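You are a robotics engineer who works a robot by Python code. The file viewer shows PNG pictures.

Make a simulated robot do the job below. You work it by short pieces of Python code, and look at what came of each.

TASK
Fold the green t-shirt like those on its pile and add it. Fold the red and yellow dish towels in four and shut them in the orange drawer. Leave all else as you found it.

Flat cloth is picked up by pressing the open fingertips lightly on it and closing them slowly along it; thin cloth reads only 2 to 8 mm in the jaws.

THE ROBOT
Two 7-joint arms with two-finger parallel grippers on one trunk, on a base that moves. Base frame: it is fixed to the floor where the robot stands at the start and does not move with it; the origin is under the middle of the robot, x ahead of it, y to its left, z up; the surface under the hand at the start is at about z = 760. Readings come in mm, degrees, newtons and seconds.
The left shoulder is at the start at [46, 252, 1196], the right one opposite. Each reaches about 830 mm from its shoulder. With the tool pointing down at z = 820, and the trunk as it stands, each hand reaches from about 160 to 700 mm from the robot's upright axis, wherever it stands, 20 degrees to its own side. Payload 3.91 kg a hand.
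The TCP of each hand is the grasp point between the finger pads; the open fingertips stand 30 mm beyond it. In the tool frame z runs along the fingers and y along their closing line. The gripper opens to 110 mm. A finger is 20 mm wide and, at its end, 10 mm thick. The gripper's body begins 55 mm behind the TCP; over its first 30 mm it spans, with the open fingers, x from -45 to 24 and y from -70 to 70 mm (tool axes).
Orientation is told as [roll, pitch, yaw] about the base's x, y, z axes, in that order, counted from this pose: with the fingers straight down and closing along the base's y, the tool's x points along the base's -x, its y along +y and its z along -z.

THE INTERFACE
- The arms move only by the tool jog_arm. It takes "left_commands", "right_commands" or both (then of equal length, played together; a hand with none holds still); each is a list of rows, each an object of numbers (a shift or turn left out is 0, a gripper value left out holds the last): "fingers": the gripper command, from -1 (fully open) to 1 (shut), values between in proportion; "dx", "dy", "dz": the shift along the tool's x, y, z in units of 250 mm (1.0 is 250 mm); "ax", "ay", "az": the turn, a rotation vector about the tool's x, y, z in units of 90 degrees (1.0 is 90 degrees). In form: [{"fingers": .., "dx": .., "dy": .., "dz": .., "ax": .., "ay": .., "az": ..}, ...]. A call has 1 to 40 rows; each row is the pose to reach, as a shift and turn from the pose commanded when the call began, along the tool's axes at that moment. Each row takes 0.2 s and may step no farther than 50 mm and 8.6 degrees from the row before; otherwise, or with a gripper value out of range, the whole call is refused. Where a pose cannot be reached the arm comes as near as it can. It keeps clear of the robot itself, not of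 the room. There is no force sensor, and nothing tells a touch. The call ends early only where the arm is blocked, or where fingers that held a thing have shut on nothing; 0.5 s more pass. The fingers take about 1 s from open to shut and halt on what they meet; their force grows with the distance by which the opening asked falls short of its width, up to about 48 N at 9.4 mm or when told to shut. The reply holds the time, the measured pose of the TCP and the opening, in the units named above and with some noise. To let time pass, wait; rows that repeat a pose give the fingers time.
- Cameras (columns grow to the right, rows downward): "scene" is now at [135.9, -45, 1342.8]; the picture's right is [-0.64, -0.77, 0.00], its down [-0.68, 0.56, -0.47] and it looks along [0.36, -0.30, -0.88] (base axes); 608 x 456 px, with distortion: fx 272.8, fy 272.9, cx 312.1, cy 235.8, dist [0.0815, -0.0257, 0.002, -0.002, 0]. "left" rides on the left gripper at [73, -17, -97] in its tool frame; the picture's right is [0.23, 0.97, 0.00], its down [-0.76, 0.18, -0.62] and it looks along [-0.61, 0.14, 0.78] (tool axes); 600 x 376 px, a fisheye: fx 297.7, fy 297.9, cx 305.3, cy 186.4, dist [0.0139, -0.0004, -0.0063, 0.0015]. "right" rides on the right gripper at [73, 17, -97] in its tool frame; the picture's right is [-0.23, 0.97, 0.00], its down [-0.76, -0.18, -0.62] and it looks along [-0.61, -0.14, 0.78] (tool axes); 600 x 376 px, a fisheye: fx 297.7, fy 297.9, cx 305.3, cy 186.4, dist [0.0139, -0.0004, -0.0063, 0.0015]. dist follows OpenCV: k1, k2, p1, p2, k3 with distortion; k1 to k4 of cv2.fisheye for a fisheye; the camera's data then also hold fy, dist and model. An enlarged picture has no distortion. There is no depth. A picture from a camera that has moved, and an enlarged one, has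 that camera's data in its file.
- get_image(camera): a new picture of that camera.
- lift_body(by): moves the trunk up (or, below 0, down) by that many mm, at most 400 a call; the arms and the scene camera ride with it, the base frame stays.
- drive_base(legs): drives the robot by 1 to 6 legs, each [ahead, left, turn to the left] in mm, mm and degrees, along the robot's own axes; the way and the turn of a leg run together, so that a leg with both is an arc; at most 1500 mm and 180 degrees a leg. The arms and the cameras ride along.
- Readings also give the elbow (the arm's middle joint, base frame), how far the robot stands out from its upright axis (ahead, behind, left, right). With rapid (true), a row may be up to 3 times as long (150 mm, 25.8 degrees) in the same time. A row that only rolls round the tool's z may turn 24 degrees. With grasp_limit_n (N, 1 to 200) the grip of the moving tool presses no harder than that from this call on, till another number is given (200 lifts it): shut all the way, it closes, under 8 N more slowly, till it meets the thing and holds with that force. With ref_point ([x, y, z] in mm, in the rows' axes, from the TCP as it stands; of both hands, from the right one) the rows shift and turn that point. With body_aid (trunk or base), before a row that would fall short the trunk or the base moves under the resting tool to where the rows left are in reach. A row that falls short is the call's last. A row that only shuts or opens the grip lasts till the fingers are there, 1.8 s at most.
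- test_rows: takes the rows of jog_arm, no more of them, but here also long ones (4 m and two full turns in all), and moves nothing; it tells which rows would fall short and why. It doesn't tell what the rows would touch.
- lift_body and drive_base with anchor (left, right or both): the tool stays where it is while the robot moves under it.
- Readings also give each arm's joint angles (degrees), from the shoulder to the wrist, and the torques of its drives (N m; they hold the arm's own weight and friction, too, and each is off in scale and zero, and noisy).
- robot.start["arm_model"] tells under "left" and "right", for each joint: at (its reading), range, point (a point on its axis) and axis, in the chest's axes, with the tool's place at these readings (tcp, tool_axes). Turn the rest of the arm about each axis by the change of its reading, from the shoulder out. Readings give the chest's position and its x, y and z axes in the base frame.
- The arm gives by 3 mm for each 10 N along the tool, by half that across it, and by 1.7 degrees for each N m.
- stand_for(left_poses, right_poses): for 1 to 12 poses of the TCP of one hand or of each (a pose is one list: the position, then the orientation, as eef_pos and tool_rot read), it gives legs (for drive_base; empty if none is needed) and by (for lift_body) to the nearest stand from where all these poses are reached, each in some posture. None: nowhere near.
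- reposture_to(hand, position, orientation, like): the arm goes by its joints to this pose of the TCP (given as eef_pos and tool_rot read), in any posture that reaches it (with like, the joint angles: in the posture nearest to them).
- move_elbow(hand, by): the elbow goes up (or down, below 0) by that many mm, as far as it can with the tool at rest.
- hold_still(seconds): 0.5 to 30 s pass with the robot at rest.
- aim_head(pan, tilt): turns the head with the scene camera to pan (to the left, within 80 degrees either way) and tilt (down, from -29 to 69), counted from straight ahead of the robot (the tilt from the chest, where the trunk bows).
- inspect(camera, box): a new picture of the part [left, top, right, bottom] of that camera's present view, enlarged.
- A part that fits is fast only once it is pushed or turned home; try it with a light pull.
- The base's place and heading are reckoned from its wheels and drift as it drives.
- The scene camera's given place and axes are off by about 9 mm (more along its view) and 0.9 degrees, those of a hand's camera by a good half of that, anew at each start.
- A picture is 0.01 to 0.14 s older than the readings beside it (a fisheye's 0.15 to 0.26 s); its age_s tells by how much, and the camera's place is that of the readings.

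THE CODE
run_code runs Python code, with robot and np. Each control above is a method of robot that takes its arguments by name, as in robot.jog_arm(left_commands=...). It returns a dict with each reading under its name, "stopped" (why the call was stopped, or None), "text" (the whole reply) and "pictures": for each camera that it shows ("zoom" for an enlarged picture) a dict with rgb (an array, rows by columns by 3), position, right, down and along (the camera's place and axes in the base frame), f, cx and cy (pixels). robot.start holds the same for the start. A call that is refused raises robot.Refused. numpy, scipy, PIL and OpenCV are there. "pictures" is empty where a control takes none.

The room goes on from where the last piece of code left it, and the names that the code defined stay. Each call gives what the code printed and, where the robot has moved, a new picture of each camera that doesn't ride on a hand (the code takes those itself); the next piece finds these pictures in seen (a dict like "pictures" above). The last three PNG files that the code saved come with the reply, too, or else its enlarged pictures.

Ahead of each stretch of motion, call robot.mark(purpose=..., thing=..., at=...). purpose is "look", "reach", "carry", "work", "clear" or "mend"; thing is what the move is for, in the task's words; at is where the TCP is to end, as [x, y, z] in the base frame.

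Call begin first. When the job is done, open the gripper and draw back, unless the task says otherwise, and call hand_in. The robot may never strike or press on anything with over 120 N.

Request:
begin()

```text
The code runs in /workdir/runs/start0.
clock: 0.0
left_eef_pos: [432.8, -1.4, 784.6]
left_tool_rot: [0.1, 0.1, 0.4]
left_grip_width: 110.1
left_joint angles: [70.7, 9.8, -77.0, 84.9, 51.0, -90.8, 70.7]
left_joint torques: [16.09, -2.57, 8.81, 4.73, -0.14, -0.02, 0.08]
left_elbow: [307.0, 280.1, 989.9]
right_eef_pos: [291.2, -406.9, 846.6]
right_tool_rot: [0.0, -0.6, 0.0]
right_grip_width: 110.1
right_joint angles: [-1.7, 81.1, -6.5, 129.2, 64.3, -73.6, 41.7]
right_joint torques: [5.31, 10.78, 6.25, 2.97, -0.18, 0.09, 0.09]
right_elbow: [53.1, -580.0, 1133.9]
trunk travel left (down, up): [-453.0, 61.0]
robot x, y, heading: [-1.3, 2.2, -0.1]
stands out: [480.0, 280.0, 340.0, 650.0]
chest position: [27.1, 0.2, 1202.6]
chest axes: [[0.939, 0.0, -0.344], [0.0, 1.0, 0.0], [0.344, 0.0, 0.939]]
head pan, tilt: [-39.6, 62.2]
at 0 s; pictures: scene
```

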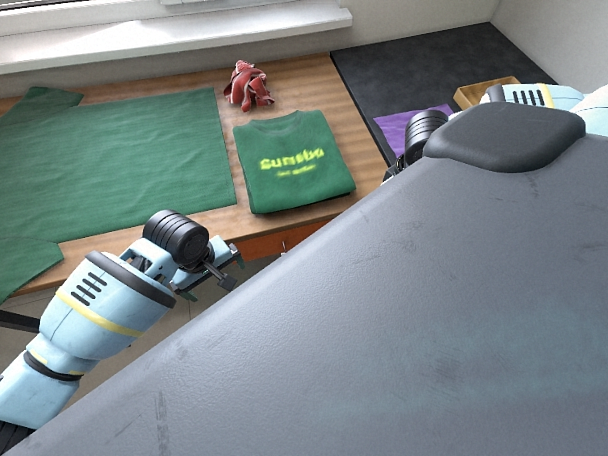

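```python
import json
for k,v in robot.start.items():
    if k=='pictures':
        for c,p in v.items(): print(c,{kk:(vv if kk!='rgb' else vv.shape) for kk,vv in p.items()})
    else: print(k,v)
from PIL import Image
def save(p,name,s=1):
    im=Image.fromarray(p['rgb'] if isinstance(p,dict) else p)
    if s!=1: im=im.resize((int(im.width*s),int(im.height*s)),Image.LANCZOS)
    im.save(name)
l=robot.get_image(camera='left'); r=robot.get_image(camera='right')
save(l['pictures']['left'],'l.png',1.5); save(r['pictures']['right'],'r.png',1.5)
save(robot.start['pictures']['scene'],'s.png',2)
print(l['text'])
```

```text
stopped None
text clock: 0.0
left_eef_pos: [432.8, -1.4, 784.6]
left_tool_rot: [0.1, 0.1, 0.4]
left_grip_width: 110.1
left_joint angles: [70.7, 9.8, -77.0, 84.9, 51.0, -90.8, 70.7]
left_joint torques: [16.09, -2.57, 8.81, 4.73, -0.14, -0.02, 0.08]
left_elbow: [307.0, 280.1, 989.9]
right_eef_pos: [291.2, -406.9, 846.6]
right_tool_rot: [0.0, -0.6, 0.0]
right_grip_width: 110.1
right_joint angles: [-1.7, 81.1, -6.5, 129.2, 64.3, -73.6, 41.7]
right_joint torques: [5.31, 10.78, 6.25, 2.97, -0.18, 0.09, 0.09]
right_elbow: [53.1, -580.0, 1133.9]
trunk travel left (down, up): [-453.0, 61.0]
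robot x, y, heading: [-1.3, 2.2, -0.1]
stands out: [480.0, 280.0, 340.0, 650.0]
chest position: [27.1, 0.2, 1202.6]
chest axes: [[0.939, 0.0, -0.344], [0.0, 1.0, 0.0], [0.344, 0.0, 0.939]]
head pan, tilt: [-39.6, 62.2]
clock 0.0
left_eef_pos [432.8, -1.4, 784.6]
left_tool_rot [0.1, 0.1, 0.4]
left_grip_width 110.1
left_joint angles [70.7, 9.8, -77.0, 84.9, 51.0, -90.8, 70.7]
left_joint torques [16.09, -2.57, 8.81, 4.73, -0.14, -0.02, 0.08]
left_elbow [307.0, 280.1, 989.9]
right_eef_pos [291.2, -406.9, 846.6]
right_tool_rot [0.0, -0.6, 0.0]
right_grip_width 110.1
right_joint angles [-1.7, 81.1, -6.5, 129.2, 64.3, -73.6, 41.7]
right_joint torques [5.31, 10.78, 6.25, 2.97, -0.18, 0.09, 0.09]
right_elbow [53.1, -580.0, 1133.9]
trunk travel left (down, up) [-453.0, 61.0]
robot x, y, heading [-1.3, 2.2, -0.1]
stands out [480.0, 280.0, 340.0, 650.0]
chest position [27.1, 0.2, 1202.6]
chest axes [[0.939, 0.0, -0.344], [0.0, 1.0, 0.0], [0.344, 0.0, 0.939]]
head pan, tilt [-39.6, 62.2]
scene {'position': array([ 135.9,  -45. , 1342.8]), 'right': array([-0.6379, -0.7701,  0.    ]), 'down': array([-0.6812,  0.5642, -0.4664]), 'along': array([ 0.3592, -0.2975, -0.8846]), 'f': 272.8, 'cx': 312.1, 'cy': 235.8, 'fy': 272.9, 'dist': array([ 0.0815, -0.0257,  0.002 , -0.002 ,  0.    ]), 'model': 'radial', 'age_s': 0.05, 'rgb': (456, 608, 3)}
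right {'position': array([ 216.7, -391. ,  943.3]), 'right': array([0.2259, 0.9741, 0.0039]), 'down': array([ 0.7555, -0.1777,  0.6306]), 'along': array([ 0.6149, -0.1396, -0.7761]), 'f': 297.7, 'cx': 305.3, 'cy': 186.4, 'fy': 297.9, 'dist': array([ 0.0139, -0.0004, -0.0063,  0.0015]), 'model': 'fisheye', 'age_s': 0.235, 'rgb': (376, 600, 3)}
left {'position': array([360.9, -20.2, 881.9]), 'right': array([-0.2355,  0.9718,  0.0024]), 'down': array([0.7606, 0.1827, 0.6229]), 'along': array([ 0.605 ,  0.1486, -0.7823]), 'f': 297.7, 'cx': 305.3, 'cy': 186.4, 'fy': 297.9, 'dist': array([ 0.0139, -0.0004, -0.0063,  0.0015]), 'model': 'fisheye', 'age_s': 0.235, 'rgb': (376, 600, 3)}
arm_model {'left': {'at': [70.7, 9.82, -77.0, 84.91, 51.05, -90.79, 70.66], 'range': [[-66.0, 170.0], [-23.0, 147.0], [-147.0, 147.0], [2.0, 144.0], [-164.0, 164.0], [-115.0, 115.0], [-172.0, 172.0]], 'point': [[20.0, 182.0, 0.0], [20.0, 252.0, 0.0], [112.9, 269.0, -32.5], [336.4, 279.9, -103.6], [394.4, 195.1, -101.2], [459.7, -1.5, -74.5], [478.6, -1.5, -126.2]], 'axis': [[0.0, -1.0, 0.0], [0.3305, 0.0, 0.9438], [-0.93, -0.1705, 0.3256], [-0.2858, -0.2216, -0.9323], [-0.3128, 0.9412, -0.1278], [-0.8841, -0.3377, -0.323], [-0.3428, -0.0011, 0.9394]], 'slides': [False, False, False, False, False, False, False], 'tcp': [524.8, -1.3, -253.0], 'tool_axes': [[-0.9394, -0.007, -0.3428], [-0.0069, 1.0, -0.0014], [0.3428, 0.0011, -0.9394]]}, 'right': {'at': [-1.73, 81.06, -6.47, 129.18, 64.33, -73.57, 41.66], 'range': [[-66.0, 170.0], [-23.0, 147.0], [-147.0, 147.0], [2.0, 144.0], [-164.0, 164.0], [-115.0, 115.0], [-172.0, 172.0]], 'point': [[20.0, -182.0, 0.0], [20.0, -252.0, 0.0], [19.5, -350.6, -15.5], [48.1, -580.2, -56.0], [142.5, -540.2, -63.4], [303.4, -407.0, -65.8], [322.8, -407.0, -117.2]], 'axis':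 [[0.0, -1.0, 0.0], [-0.9995, 0.0, 0.0303], [-0.0047, -0.9878, -0.1554], [0.1424, -0.1545, 0.9777], [0.7703, 0.6376, -0.0114], [0.6219, -0.7472, 0.2344], [0.3531, 0.0004, -0.9356]], 'slides': [False, False, False, False, False, False, False], 'tcp': [370.5, -406.9, -243.5], 'tool_axes': [[-0.9356, 0.0001, -0.3531], [0.0, 1.0, 0.0004], [0.3531, 0.0004, -0.9356]]}}
taken
at 0 s; pictures: l.png, r.png, s.png
```

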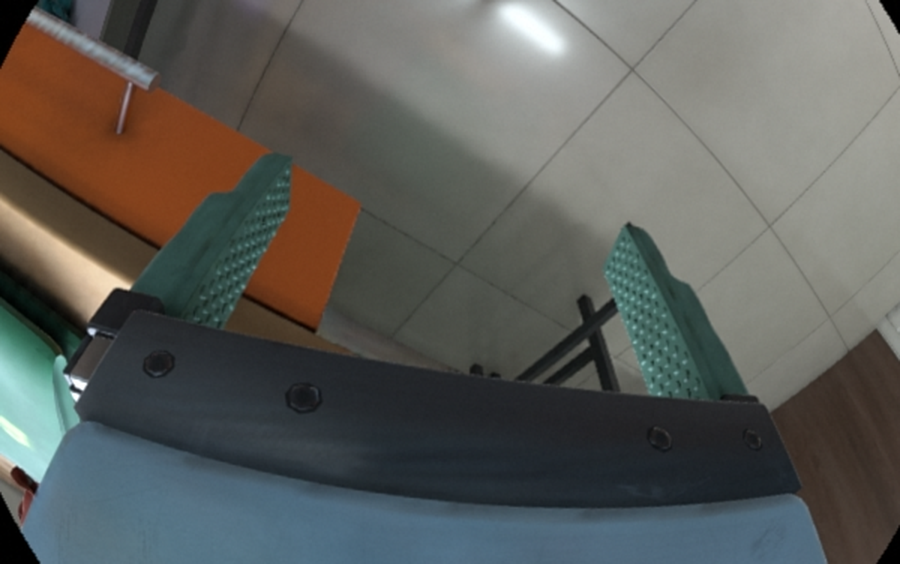

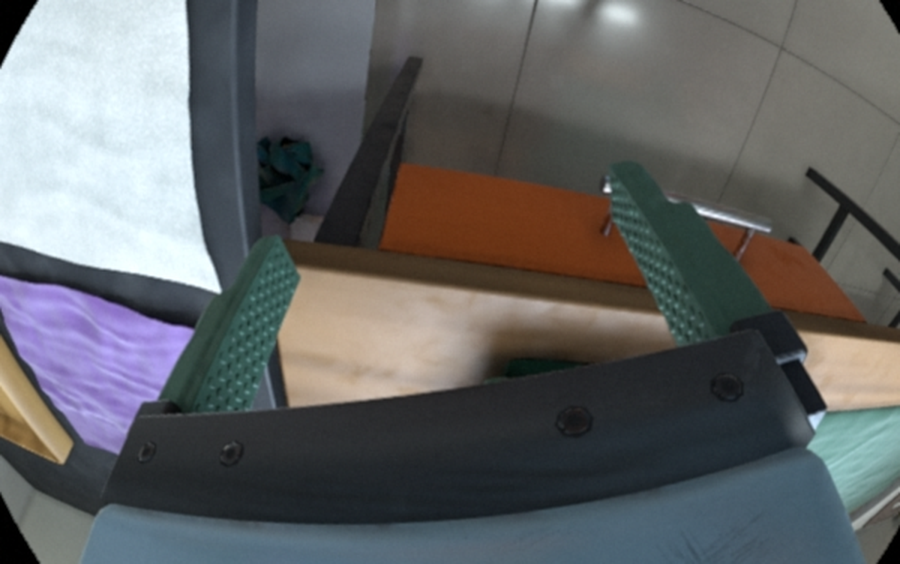

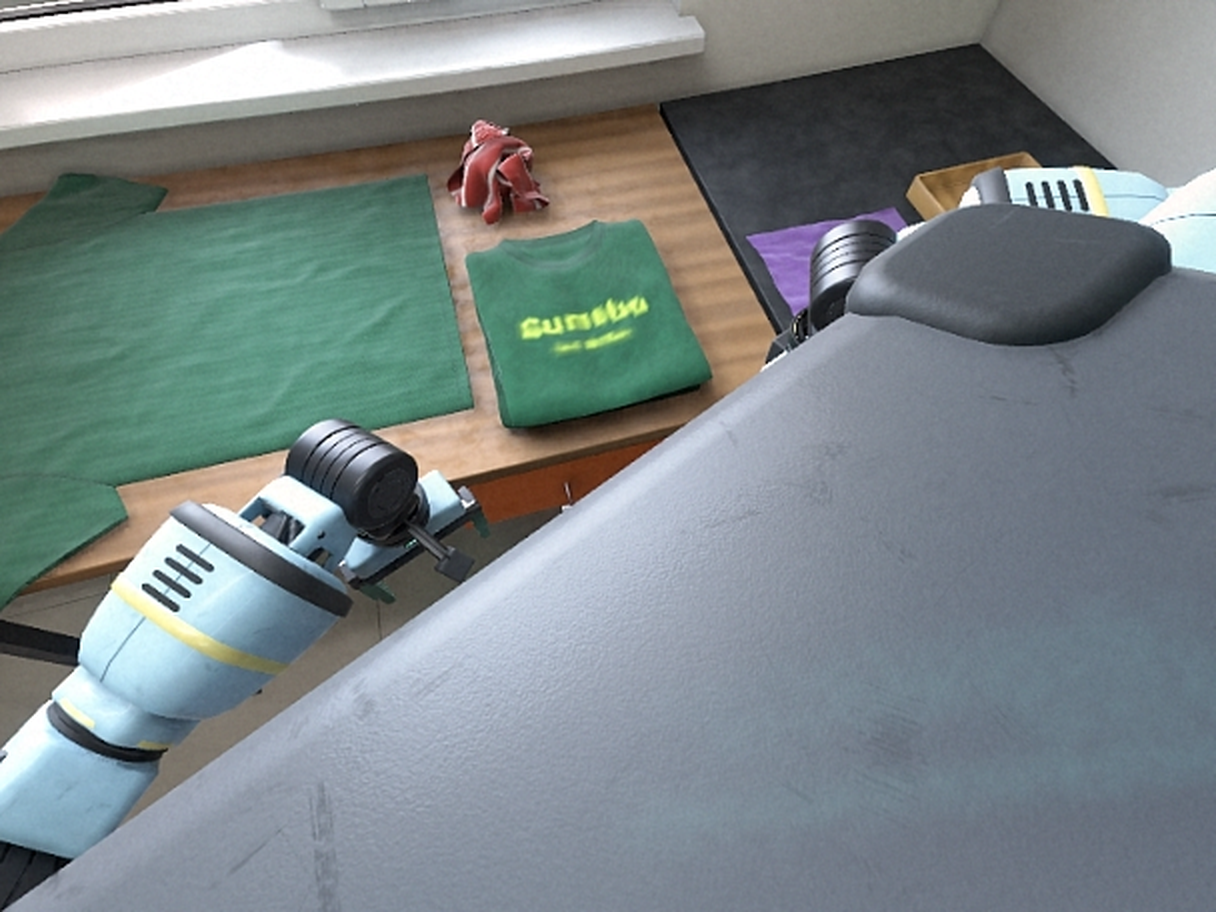

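```python
import cv2
from scipy.spatial.transform import Rotation as Rot
def Kof(p): return np.array([[p['f'],0,p['cx']],[0,p.get('fy',p['f']),p['cy']],[0,0,1.]])
def Rof(p): return np.array([p['right'],p['down'],p['along']],float)
def rays(p,uv):
    uv=np.array(uv,float).reshape(-1,1,2)
    m=p.get('model')
    if m=='fisheye': n=cv2.fisheye.undistortPoints(uv,Kof(p),np.array(p['dist'],float).reshape(4,1))
    elif p.get('dist') is not None: n=cv2.undistortPointsIter(uv,Kof(p),np.array(p['dist'],float),None,None,(3,100,1e-9))
    else: n=cv2.undistortPoints(uv,Kof(p),None)
    n=n.reshape(-1,2); d=np.c_[n,np.ones(len(n))]@Rof(p)
    return d/np.linalg.norm(d,axis=1,keepdims=True)
def onz(p,uv,z):
    d=rays(p,uv); o=np.array(p['position'],float)
    return o+d*((z-o[2])/d[:,2])[:,None]
def proj(p,P):
    P=np.array(P,float).reshape(-1,3); c=(P-np.array(p['position']))@Rof(p).T
    m=p.get('model')
    if m=='fisheye': uv,_=cv2.fisheye.projectPoints(c.reshape(-1,1,3),np.zeros(3),np.zeros(3),Kof(p),np.array(p['dist'],float).reshape(4,1))
    else: uv,_=cv2.projectPoints(c,np.zeros(3),np.zeros(3),Kof(p),np.array(p['dist'],float) if p.get('dist') is not None else None)
    return uv.reshape(-1,2)
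def tri(obs):
    A=np.zeros((3,3));b=np.zeros(3);L=[]
    for p,uv in obs:
        d=rays(p,[uv])[0];o=np.array(p['position'],float);M=np.eye(3)-np.outer(d,d);A+=M;b+=M@o;L.append((o,M))
    x=np.linalg.solve(A,b)
    return x,[round(float(np.linalg.norm(M@(x-o))),1) for o,M in L]
np.set_printoptions(precision=1,suppress=True,linewidth=150)
S0=robot.start['pictures']['scene']
L0=l['pictures']['left'];R0=r['pictures']['right']
print(onz(S0,[(236,203),(214,87),(330,51),(388,166),(0,298),(240,239),(248,87),(252,213),(356,189),(321,110),(233,127)],760))
robot.mark(purpose='look',thing='the table with the t-shirt and the towels',at=[432.8,-1.4,784.6])
a=robot.aim_head(pan=-5,tilt=35); print(a['text'])
S1=a['pictures']['scene']; save(S1,'s.png',2)
```

```text
[[ 569.7 -151.8  760. ]
 [ 999.5 -345.5  760. ]
 [ 910.9 -771.8  760. ]
 [ 406.7 -541.9  760. ]
 [ 668.4  338.4  760. ]
 [ 475.6 -103.2  760. ]
 [ 932.2 -432.   760. ]
 [ 518.8 -166.1  760. ]
 [ 406.2 -419.9  760. ]
 [ 697.9 -547.2  760. ]
 [ 807.1 -294.   760. ]]
clock: 1.4
left_eef_pos: [432.8, -1.4, 784.6]
left_tool_rot: [0.1, 0.1, 0.4]
left_grip_width: 110.1
left_joint angles: [70.7, 9.8, -77.0, 84.9, 51.1, -90.8, 70.7]
left_joint torques: [16.3, -2.13, 8.71, 4.85, -0.15, -0.03, 0.1]
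left_elbow: [307.0, 280.1, 989.9]
right_eef_pos: [291.1, -406.9, 846.6]
right_tool_rot: [0.0, -0.6, 0.0]
right_grip_width: 110.1
right_joint angles: [-1.7, 81.1, -6.5, 129.2, 64.3, -73.6, 41.7]
right_joint torques: [5.3, 10.66, 6.17, 2.83, -0.18, 0.08, 0.1]
right_elbow: [53.1, -580.0, 1133.9]
trunk travel left (down, up): [-453.0, 61.0]
robot x, y, heading: [-1.3, 2.2, -0.1]
stands out: [480.0, 280.0, 340.0, 650.0]
chest position: [27.1, 0.2, 1202.6]
chest axes: [[0.939, 0.0, -0.344], [0.0, 1.0, 0.0], [0.344, 0.0, 0.939]]
head pan, tilt: [-5.0, 35.0]
Traceback (most recent call last):
  File "code2", line 35, in <module>
    S1=a['pictures']['scene']; save(S1,'s.png',2)
       ~~~~~~~~~~~~~^^^^^^^^^
KeyError: 'scene'
at 1 s; pictures: scene
```

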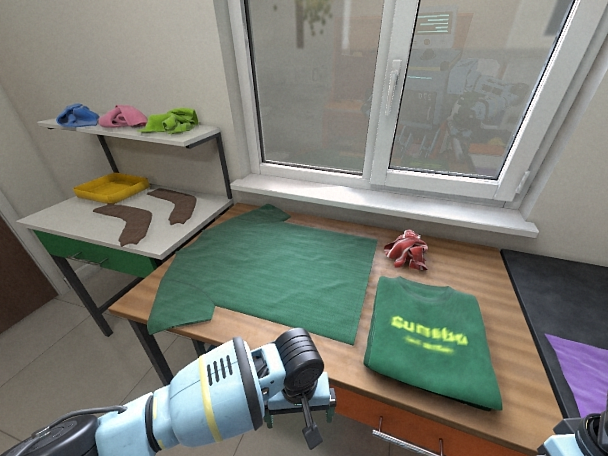

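```python
S1=seen['scene']; save(S1,'s.png',2)
def insp(cam,box,name):
    z=robot.inspect(camera=cam,box=list(box))['pictures']['zoom']; save(z,name); return z
z1=insp('scene',(130,180,400,360),'z1.png')
z2=insp('scene',(350,210,530,420),'z2.png')
print({k:(v if k!='rgb' else v.shape) for k,v in z1.items()})
print({k:(v if k!='rgb' else v.shape) for k,v in S1.items()})
```

```text
{'position': array([ 180.6,   -8.7, 1383.8]), 'right': array([-0.1, -1. ,  0. ]), 'down': array([-0.6,  0.1, -0.8]), 'along': array([ 0.8, -0.1, -0.6]), 'f': 630.0, 'cx': 406.4, 'cy': 150.8, 'age_s': 0.049, 'rgb': (454, 608, 3)}
{'position': array([ 180.6,   -8.7, 1383.8]), 'right': array([-0.1, -1. ,  0. ]), 'down': array([-0.6,  0.1, -0.8]), 'along': array([ 0.8, -0.1, -0.6]), 'f': 272.8, 'cx': 312.1, 'cy': 235.8, 'fy': 272.9, 'dist': array([ 0.1, -0. ,  0. , -0. ,  0. ]), 'model': 'radial', 'age_s': 0.049, 'rgb': (456, 608, 3)}
at 1 s; pictures: s.png, z1.png, z2.png
```

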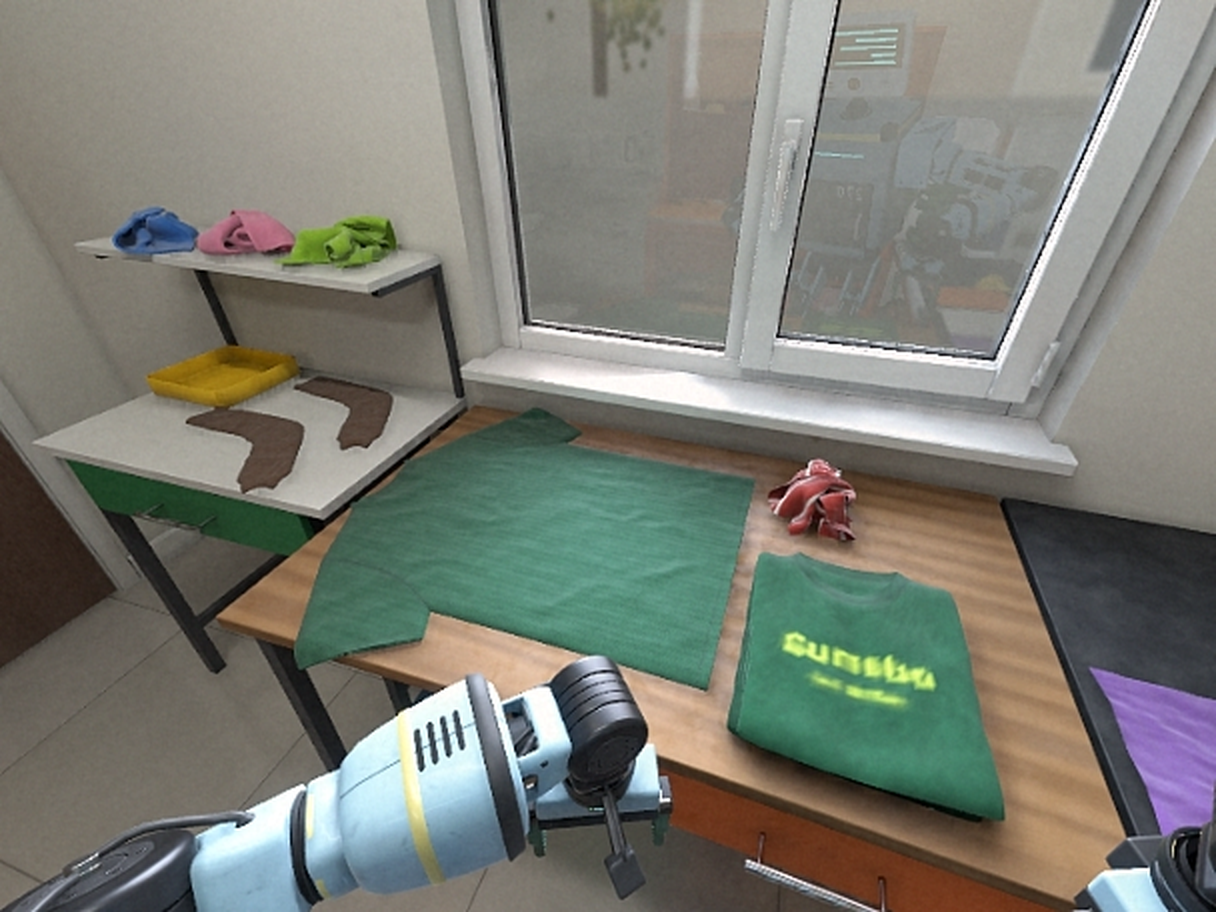

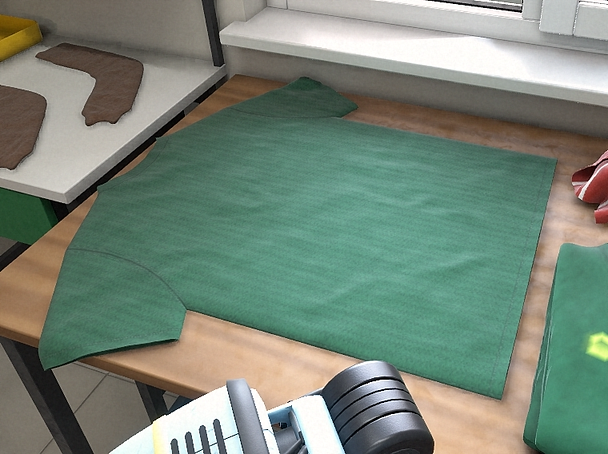

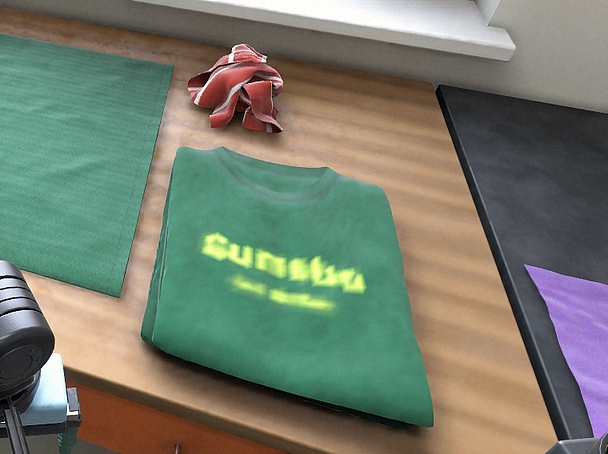

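```python
z3=insp('scene',(355,265,515,415),'z3.png')
z4=insp('scene',(375,220,440,280),'z4.png')
robot.mark(purpose='look',thing='the yellow dish towel',at=[432.8,-1.4,784.6])
a=robot.aim_head(pan=-75,tilt=25)
S2=robot.get_image(camera='scene')['pictures']['scene']; save(S2,'s.png',2)
```

```text
at 3 s; pictures: scene, z3.png, z4.png, s.png
```

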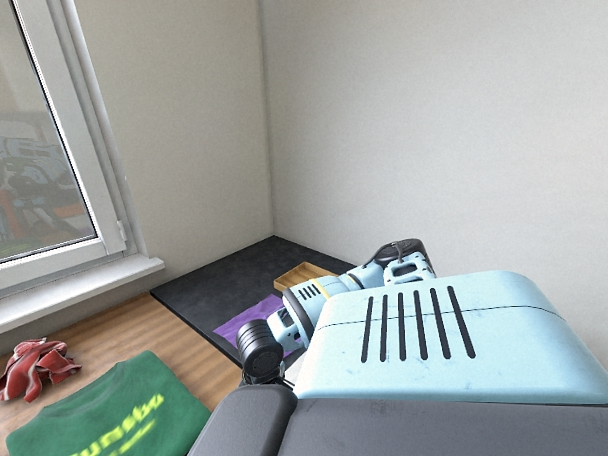

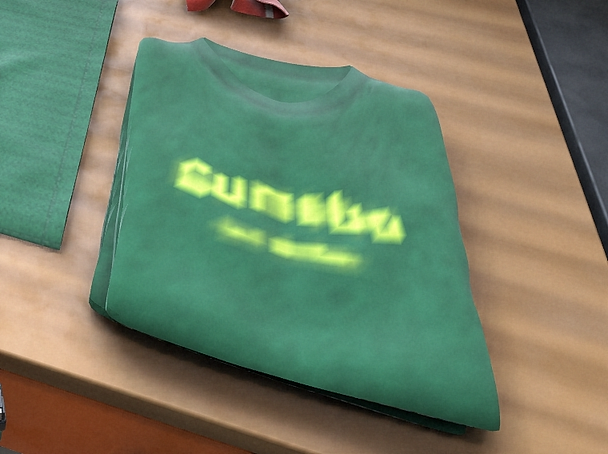

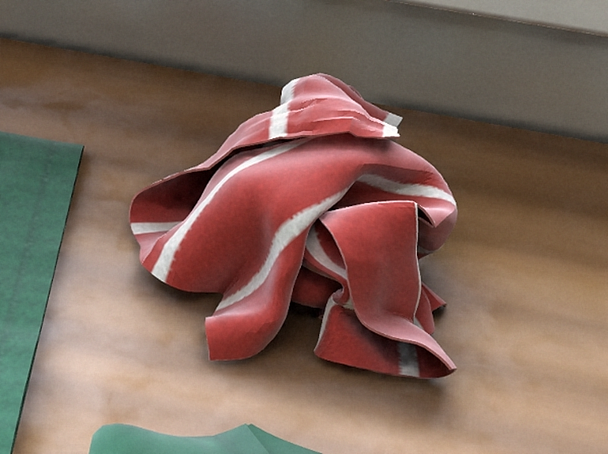

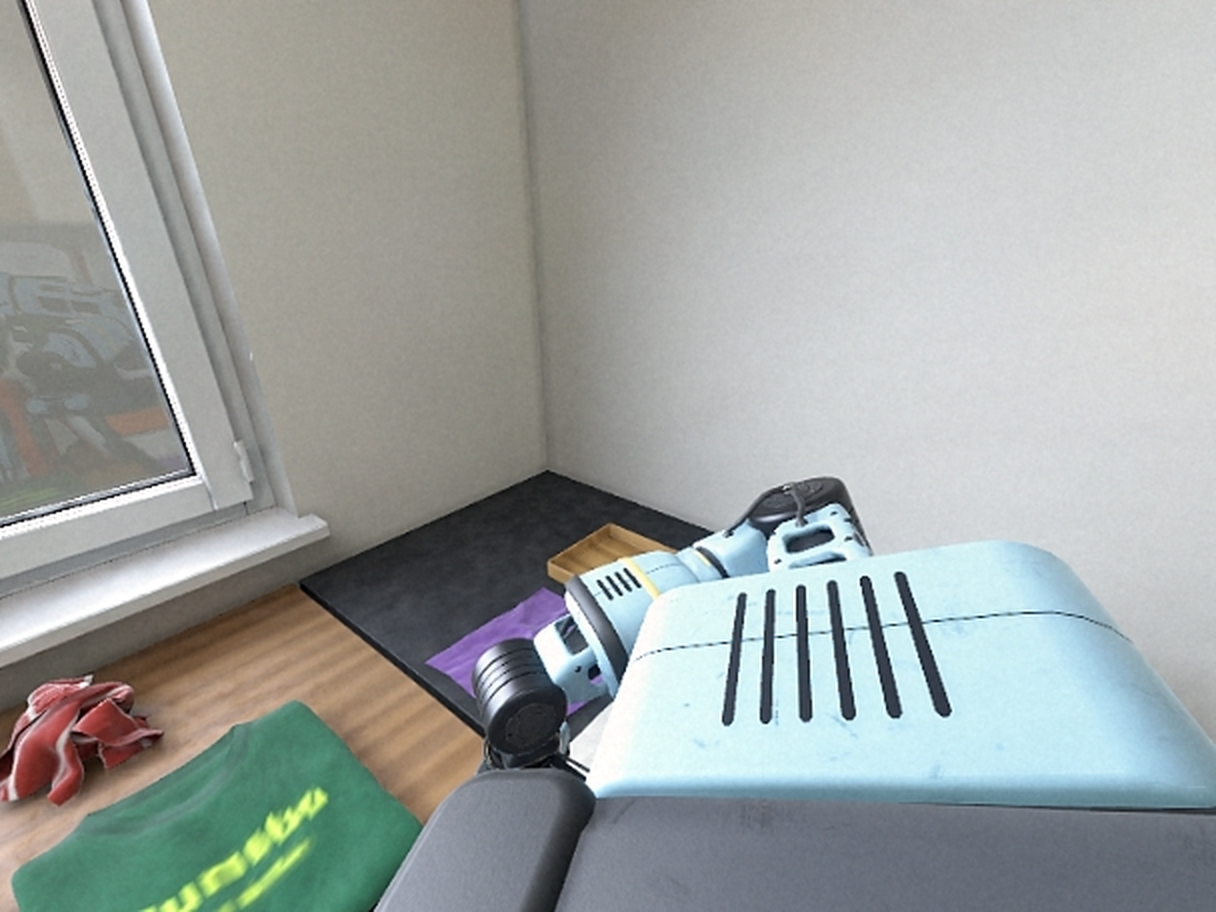

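```python
a=robot.aim_head(pan=75,tilt=15)
S3=robot.get_image(camera='scene')['pictures']['scene']; save(S3,'s.png',2)
```

```text
at 6 s; pictures: scene, s.png
```

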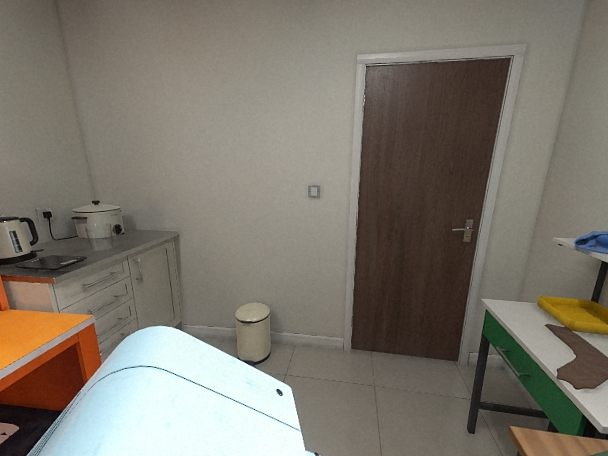

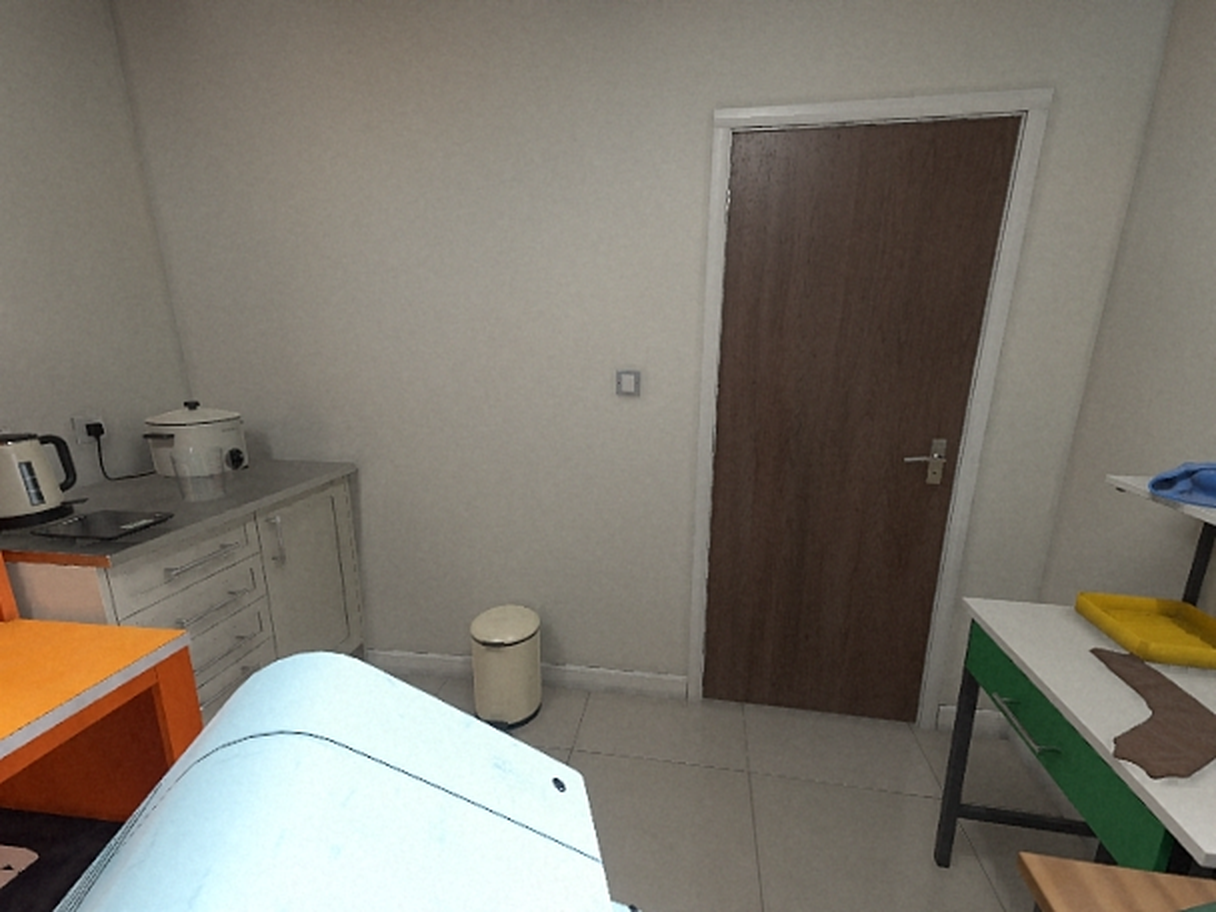

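```python
def P2(p,pts,z=760,s=2): return onz(p,(np.array(pts,float)+0.5)/s-0.5,z)
print('table corners',P2(S1,[(217,618),(472,407),(1002,498),(1120,845),(1090,890),(660,757)]))
print('shirt',P2(S1,[(707,688),(754,479),(575,443),(581,433),(537,407),(430,611),(423,639),(300,668),(322,562),(353,505),(408,462)]))
print('pile',P2(S1,[(728,725),(1004,818),(948,591),(762,553)],z=790))
print('S0 table',P2(S0,[(660,103),(770,335),(470,480),(20,592),(700,415)]))
print('orange bench',P2(S3,[(186,632),(0,745),(20,620)],z=760))
print('floor',P2(S3,[(365,668),(700,698),(920,725),(943,865)],z=0))
print('black',P2(S2,[(548,470),(302,585),(740,545)]))
def topview(p,x0,x1,y0,y1,z=760,res=2.0,name=None):
    xs=np.arange(x1,x0,-res); ys=np.arange(y1,y0,-res)
    Y,X=np.meshgrid(ys,xs); P=np.c_[X.ravel(),Y.ravel(),np.full(X.size,z)]
    uv=proj(p,P).astype(np.float32); c=(P-np.array(p['position']))@Rof(p).T
    bad=(c[:,2]<=0)|(np.hypot(c[:,0],c[:,1])/np.maximum(c[:,2],1e-6)>(1.6 if p.get('model')!='fisheye' else 20)); uv[bad]=-10
    im=cv2.remap(p['rgb'],uv[:,0].reshape(X.shape),uv[:,1].reshape(X.shape),cv2.INTER_CUBIC)
    if name: save(im,name)
    return im
topview(S1,200,1500,-900,900,name='t.png')
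```

```text
table corners [[ 764.7  512.6  760. ]
 [1369.6  251.4  760. ]
 [ 927.6 -764.4  760. ]
 [ 392.2 -516.4  760. ]
 [ 359.5 -458.7  760. ]
 [ 506.9  -77.7  760. ]]
shirt [[ 586.1 -148.9  760. ]
 [1022.9 -336.2  760. ]
 [1186.5   10.3  760. ]
 [1227.3   -3.5  760. ]
 [1357.3   98.4  760. ]
 [ 744.8  223.8  760. ]
 [ 696.   222.9  760. ]
 [ 667.5  368.   760. ]
 [ 864.2  411.2  760. ]
 [1008.9  409.7  760. ]
 [1142.6  345.9  760. ]]
pile [[ 519.9 -155.9  790. ]
 [ 410.6 -400.   790. ]
 [ 692.9 -515.4  790. ]
 [ 788.1 -277.1  790. ]]
S0 table [[ 910.4 -770.1  760. ]
 [ 409.3 -531.9  760. ]
 [ 481.8  -92.7  760. ]
 [ 661.1  322.7  760. ]
 [ 374.7 -367.6  760. ]]
orange bench [[-523.8 1426.3  760. ]
 [-645.6 1119.8  760. ]
 [-897.1 1594.   760. ]]
floor [[-411.3 2397.5    0. ]
 [ 881.  1827.9    0. ]
 [1601.1 1502.4   -0. ]
 [1254.5 1049.4    0. ]]
black [[  674.8 -1391.5   760. ]
 [  922.8  -789.2   760. ]
 [  127.2 -1137.7   760. ]]
at 6 s; pictures: t.png
```

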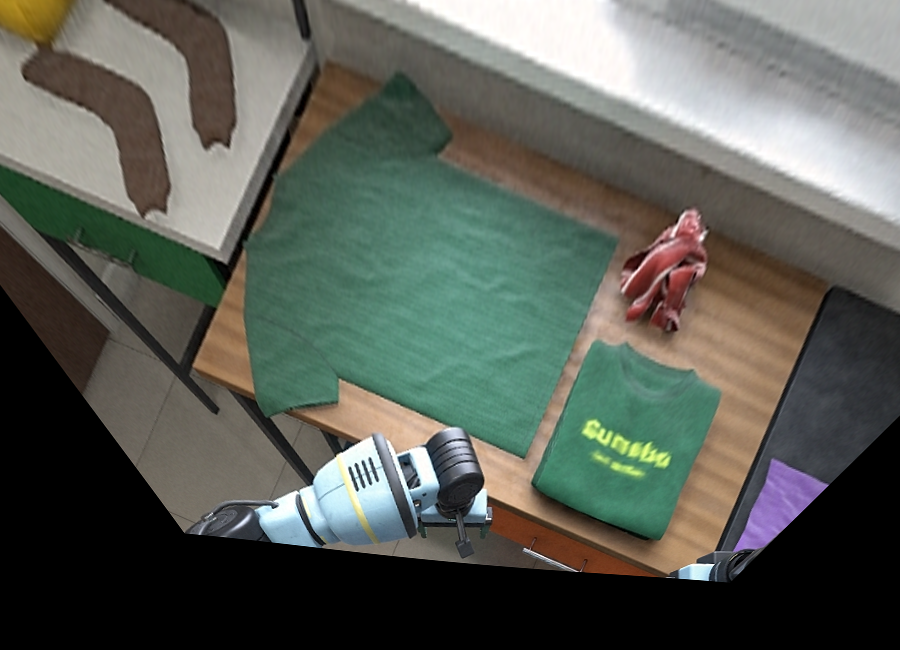

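```python
c=S1['rgb'][90:190,300:540].astype(float)
lo=np.percentile(c,2);hi=np.percentile(c,80)
c=np.clip((c-lo)/(hi-lo),0,1)*255
save(c.astype(np.uint8),'c.png',5)
th=np.radians(-23.9); ef=np.array([np.cos(th),np.sin(th),0]); el=np.array([-np.sin(th),np.cos(th),0])
def T(P): P=np.array(P,float); return np.stack([P@ef,P@el,P[...,2]],-1)
print(T([[764.7,512.6,760],[1369.6,251.4,760],[927.6,-764.4,760],[374.7,-367.6,760],[674.8,-1391.5,760],[-523.8,1426.3,760],[-645.6,1119.8,760],[-411,2397,0]]))
d=rays(S1,[(490,142)])[0];o=np.array(S1['position'])
for W in (1250,1300):
    t=(W-o@ef)/(d@ef);q=o+t*d;d2=d-2*(d@ef)*ef
    for z in (760,600,450): print(W,T(q),T(q+d2*(z-q[2])/d2[2]))
```

```text
[[  491.5   778.5   760. ]
 [ 1150.3   784.7   760. ]
 [ 1157.8  -323.    760. ]
 [  491.5  -184.3   760. ]
 [ 1180.7  -998.8   760. ]
 [-1056.7  1091.8   760. ]
 [-1043.9   762.2   760. ]
 [-1346.9  2025.      0. ]]
1250 [1250.  -188.4 1104.8] [ -86.6 -501.9  760. ]
1250 [1250.  -188.4 1104.8] [-706.7 -647.3  600. ]
1250 [1250.  -188.4 1104.8] [-1288.2  -783.7   450. ]
1300 [1300.  -200.1 1091.9] [  13.4 -501.9  760. ]
1300 [1300.  -200.1 1091.9] [-606.7 -647.3  600. ]
1300 [1300.  -200.1 1091.9] [-1188.2  -783.7   450. ]
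at 6 s; pictures: c.png
```

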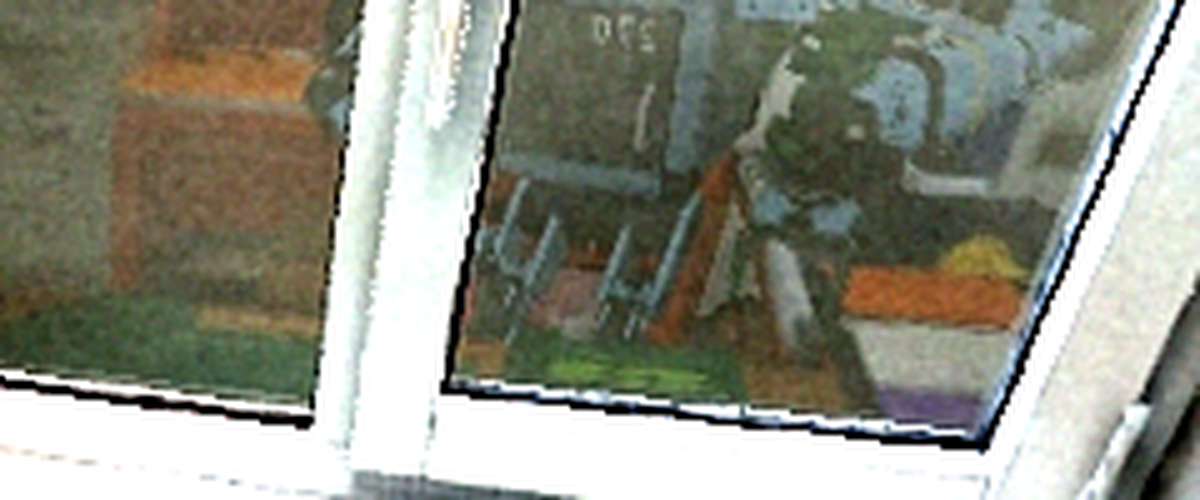

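```python
robot.mark(purpose='look',thing='the green t-shirt and its pile',at=[432.8,-1.4,784.6])
a=robot.aim_head(pan=-10,tilt=40)
S4=robot.get_image(camera='scene')['pictures']['scene']
z=insp('scene',(330,0,530,150),'z1.png')
c=z['rgb'].astype(float); lo=np.percentile(c,1);hi=np.percentile(c,70)
save((np.clip((c-lo)/(hi-lo),0,1)*255).astype(np.uint8),'z1.png',2)
def B(P): P=np.array(P,float); return P[...,0:1]*ef+P[...,1:2]*el+P[...,2:3]*np.array([0,0,1.])
for x in (600,700,750,800,850,900):
    for pitch in (0,-20,-40):
        s=robot.stand_for(left_poses=[[x,200,790,0,pitch,0]])
        print(x,pitch,{k:v for k,v in s.items() if k in('legs','by')} if s else s)
print(s)
```

```text
600 0 {'legs': [], 'by': -200.0}
600 -20 {'legs': [], 'by': -100.0}
600 -40 {'legs': [], 'by': 0.0}
700 0 {'legs': [[150.0, 0.0, 0.0]], 'by': -100.0}
700 -20 {'legs': [[75.0, 0.0, 0.0]], 'by': -100.0}
700 -40 {'legs': [], 'by': -200.0}
750 0 {'legs': [[150.0, 0.0, 0.0]], 'by': -200.0}
750 -20 {'legs': [[150.0, 0.0, 0.0]], 'by': -100.0}
750 -40 {'legs': [[75.0, 0.0, 0.0]], 'by': -100.0}
800 0 {'legs': [[225.0, -75.0, 0.0]], 'by': -100.0}
800 -20 {'legs': [[150.0, 0.0, 0.0]], 'by': -200.0}
800 -40 {'legs': [[150.0, 0.0, 0.0]], 'by': -100.0}
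850 0 {'legs': [[300.0, 0.0, 0.0]], 'by': -100.0}
850 -20 {'legs': [[225.0, 0.0, 0.0]], 'by': -100.0}
850 -40 {'legs': [[150.0, 0.0, 0.0]], 'by': -200.0}
900 0 {'legs': [[300.0, 0.0, 0.0]], 'by': -200.0}
900 -20 {'legs': [[300.0, 0.0, 0.0]], 'by': -100.0}
900 -40 {'legs': [[225.0, 0.0, 0.0]], 'by': -100.0}
{'stopped': None, 'text': 'legs: [[225.0, 0.0, 0.0]]\nby: -100.0', 'legs': [[225.0, 0.0, 0.0]], 'by': -100.0, 'pictures': {}}
at 8 s; pictures: scene, z1.png
```

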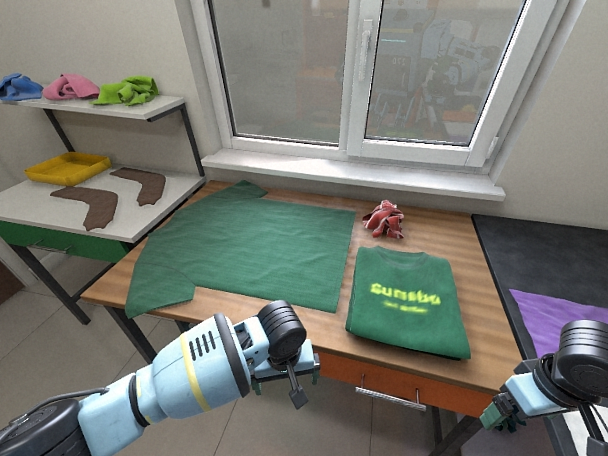

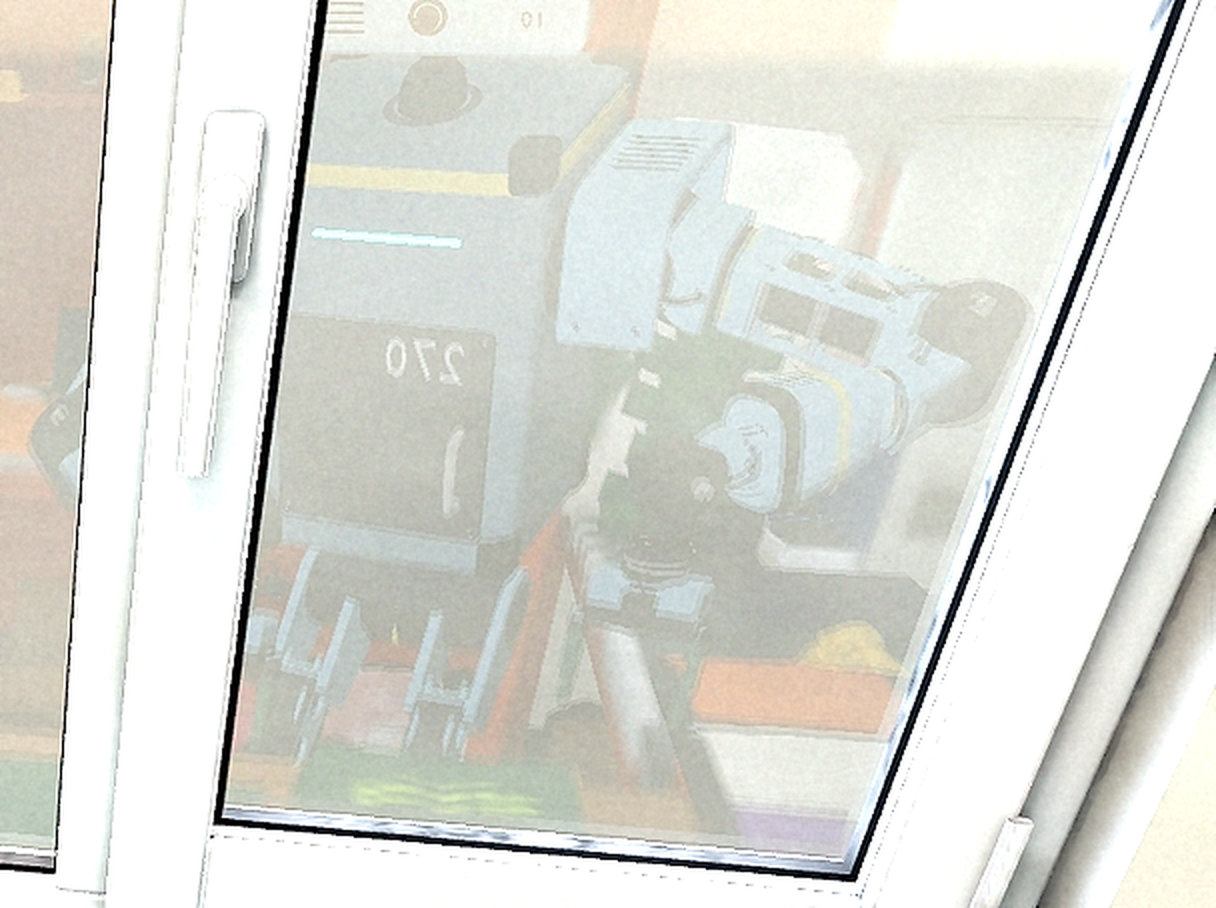

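```python
zz=insp('scene',(355,65,435,140),'z1.png')
c=zz['rgb'].astype(float); c=cv2.GaussianBlur(c,(0,0),1.0); lo=np.percentile(c,1);hi=np.percentile(c,75)
save((np.clip((c-lo)/(hi-lo),0,1)*255).astype(np.uint8),'z1.png',2)
def mir(P,W): P=np.array(P,float); return P+2*(W-P@ef)[...,None]*ef
for W in (1200,1250,1300,1350):
    print(W,(proj(z,mir([[53,-580,1134],[307,280,990],[291,-407,1037],S4['position']],W))*2).ravel())
```

```text
1200 [1052.8  352.4   57.8  460.6  729.7  497.5  443.6   -8. ]
1250 [1024.   335.4   72.7  442.4  716.2  473.6  443.6   -8. ]
1300 [997.8 319.9  86.6 425.6 703.9 451.9 443.6  -8. ]
1350 [973.9 305.8  99.4 410.  692.6 432.  443.6  -8. ]
at 8 s; pictures: z1.png
```

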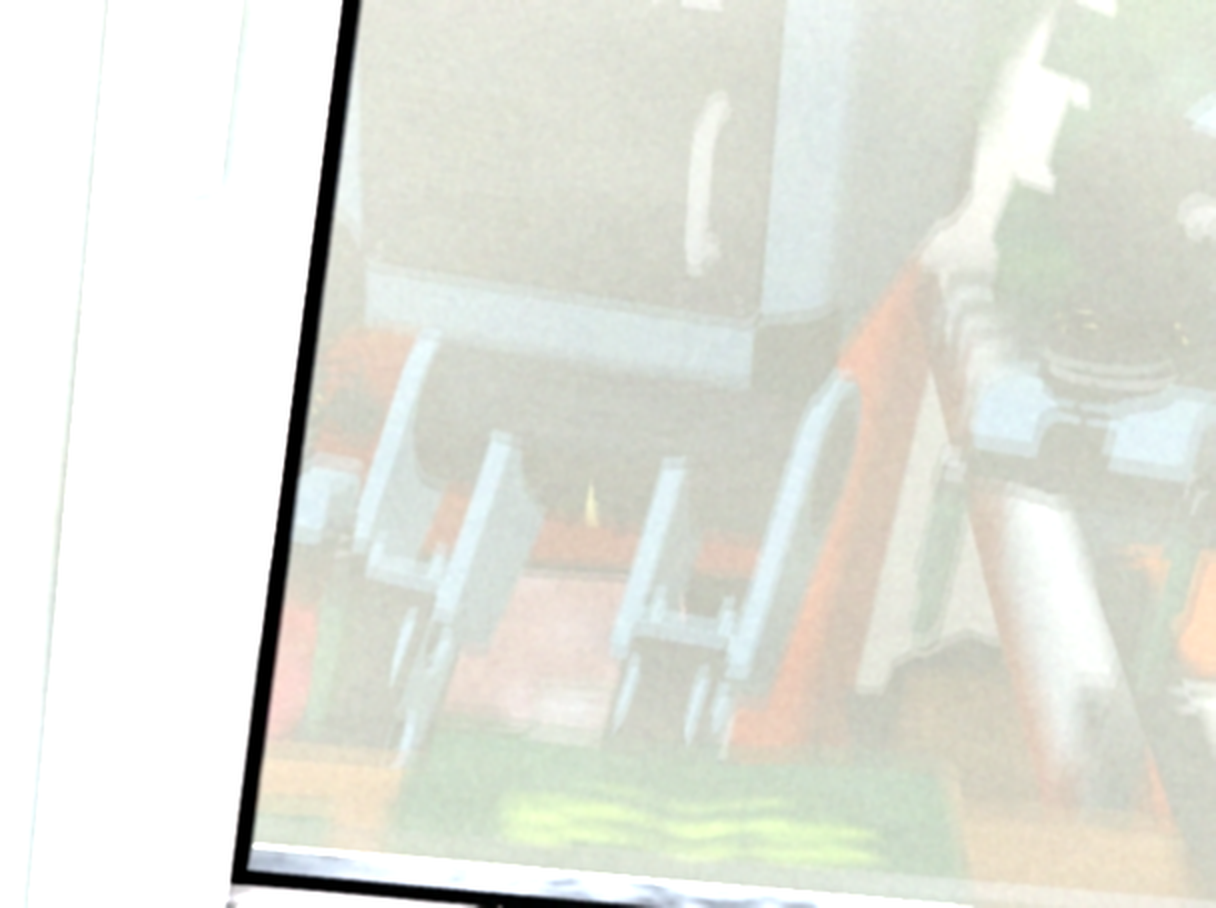

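```python
from scipy.optimize import least_squares
W=1305
def pm(p,P):
    off=np.array([-15.6,25])/2*p['f']/z['f']
    return (proj(p,mir(P,W))+off)*2
for nm,a,b in [('outer top',(428,332),(845,375)),('inner top',(500,435),(675,460)),('inner bot',(445,615),(622,652)),('chest bot',(367,325),(750,387)),('chest ledge',(365,262),(762,325)),('knee',(405,575),(683,630))]:
    f=lambda v:(pm(zz,[[v[0],v[1],v[2]],[v[0],-v[1],v[2]]])-np.array([a,b])).ravel()
    s=least_squares(f,[0,100,700]); print(nm,s.x,s.fun)
d=rays(z,[((850+15.6)/2,(650-25)/2)])[0];o=np.array(z['position']);t=(W-o@ef)/(d@ef);q=o+t*d;d2=d-2*(d@ef)*ef
print('yellow',T(q+d2*(780-q[2])/d2[2]))
def PT(p,pts,z=760,s=1): return T(P2(p,pts,z,s))
print(PT(S4,[(80,296),(207,180),(471,214),(517,370),(490,392)]))
print('sill',T(tri([(S4,(505,195)),(S2,(163,262)),(S0,(351,18))])[0]))
```

```text
outer top [-82.4 141.9 846.2] [  1.8 -11.3  -1.7  10.7]
inner top [-38.2  60.3 798.1] [ 0.4 -2.5 -0.4  2.5]
inner bot [ -3.1  63.2 691.8] [-0.1  0.7  0.1 -0.6]
chest bot [ 40.1 127.7 865.7] [-0.1  0.5  0.1 -0.4]
chest ledge [ 49.2 130.6 901.9] [-0.3  1.7  0.2 -1.6]
knee [ -8.6  98.6 710.1] [-0.   0.2  0.  -0.2]
yellow [ -31.4 -565.6  780. ]
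[[ 490.2  776.   760. ]
 [1153.4  793.2  760. ]
 [1153.2 -323.5  760. ]
 [ 551.7 -305.   760. ]
 [ 488.8 -238.8  760. ]]
sill [1311.4 -470.   773.6]
at 8 s; pictures: none, as the robot has not moved
```

```python
ZA=insp('scene',(70,230,210,335),'a.png'); save(ZA,'a.png',2)
ZB=insp('scene',(140,150,280,255),'b.png'); save(ZB,'b.png',2)
ZC=insp('scene',(235,290,375,410),'c.png'); save(ZC,'c.png',2)
```

```text
at 8 s; pictures: a.png, b.png, c.png
```

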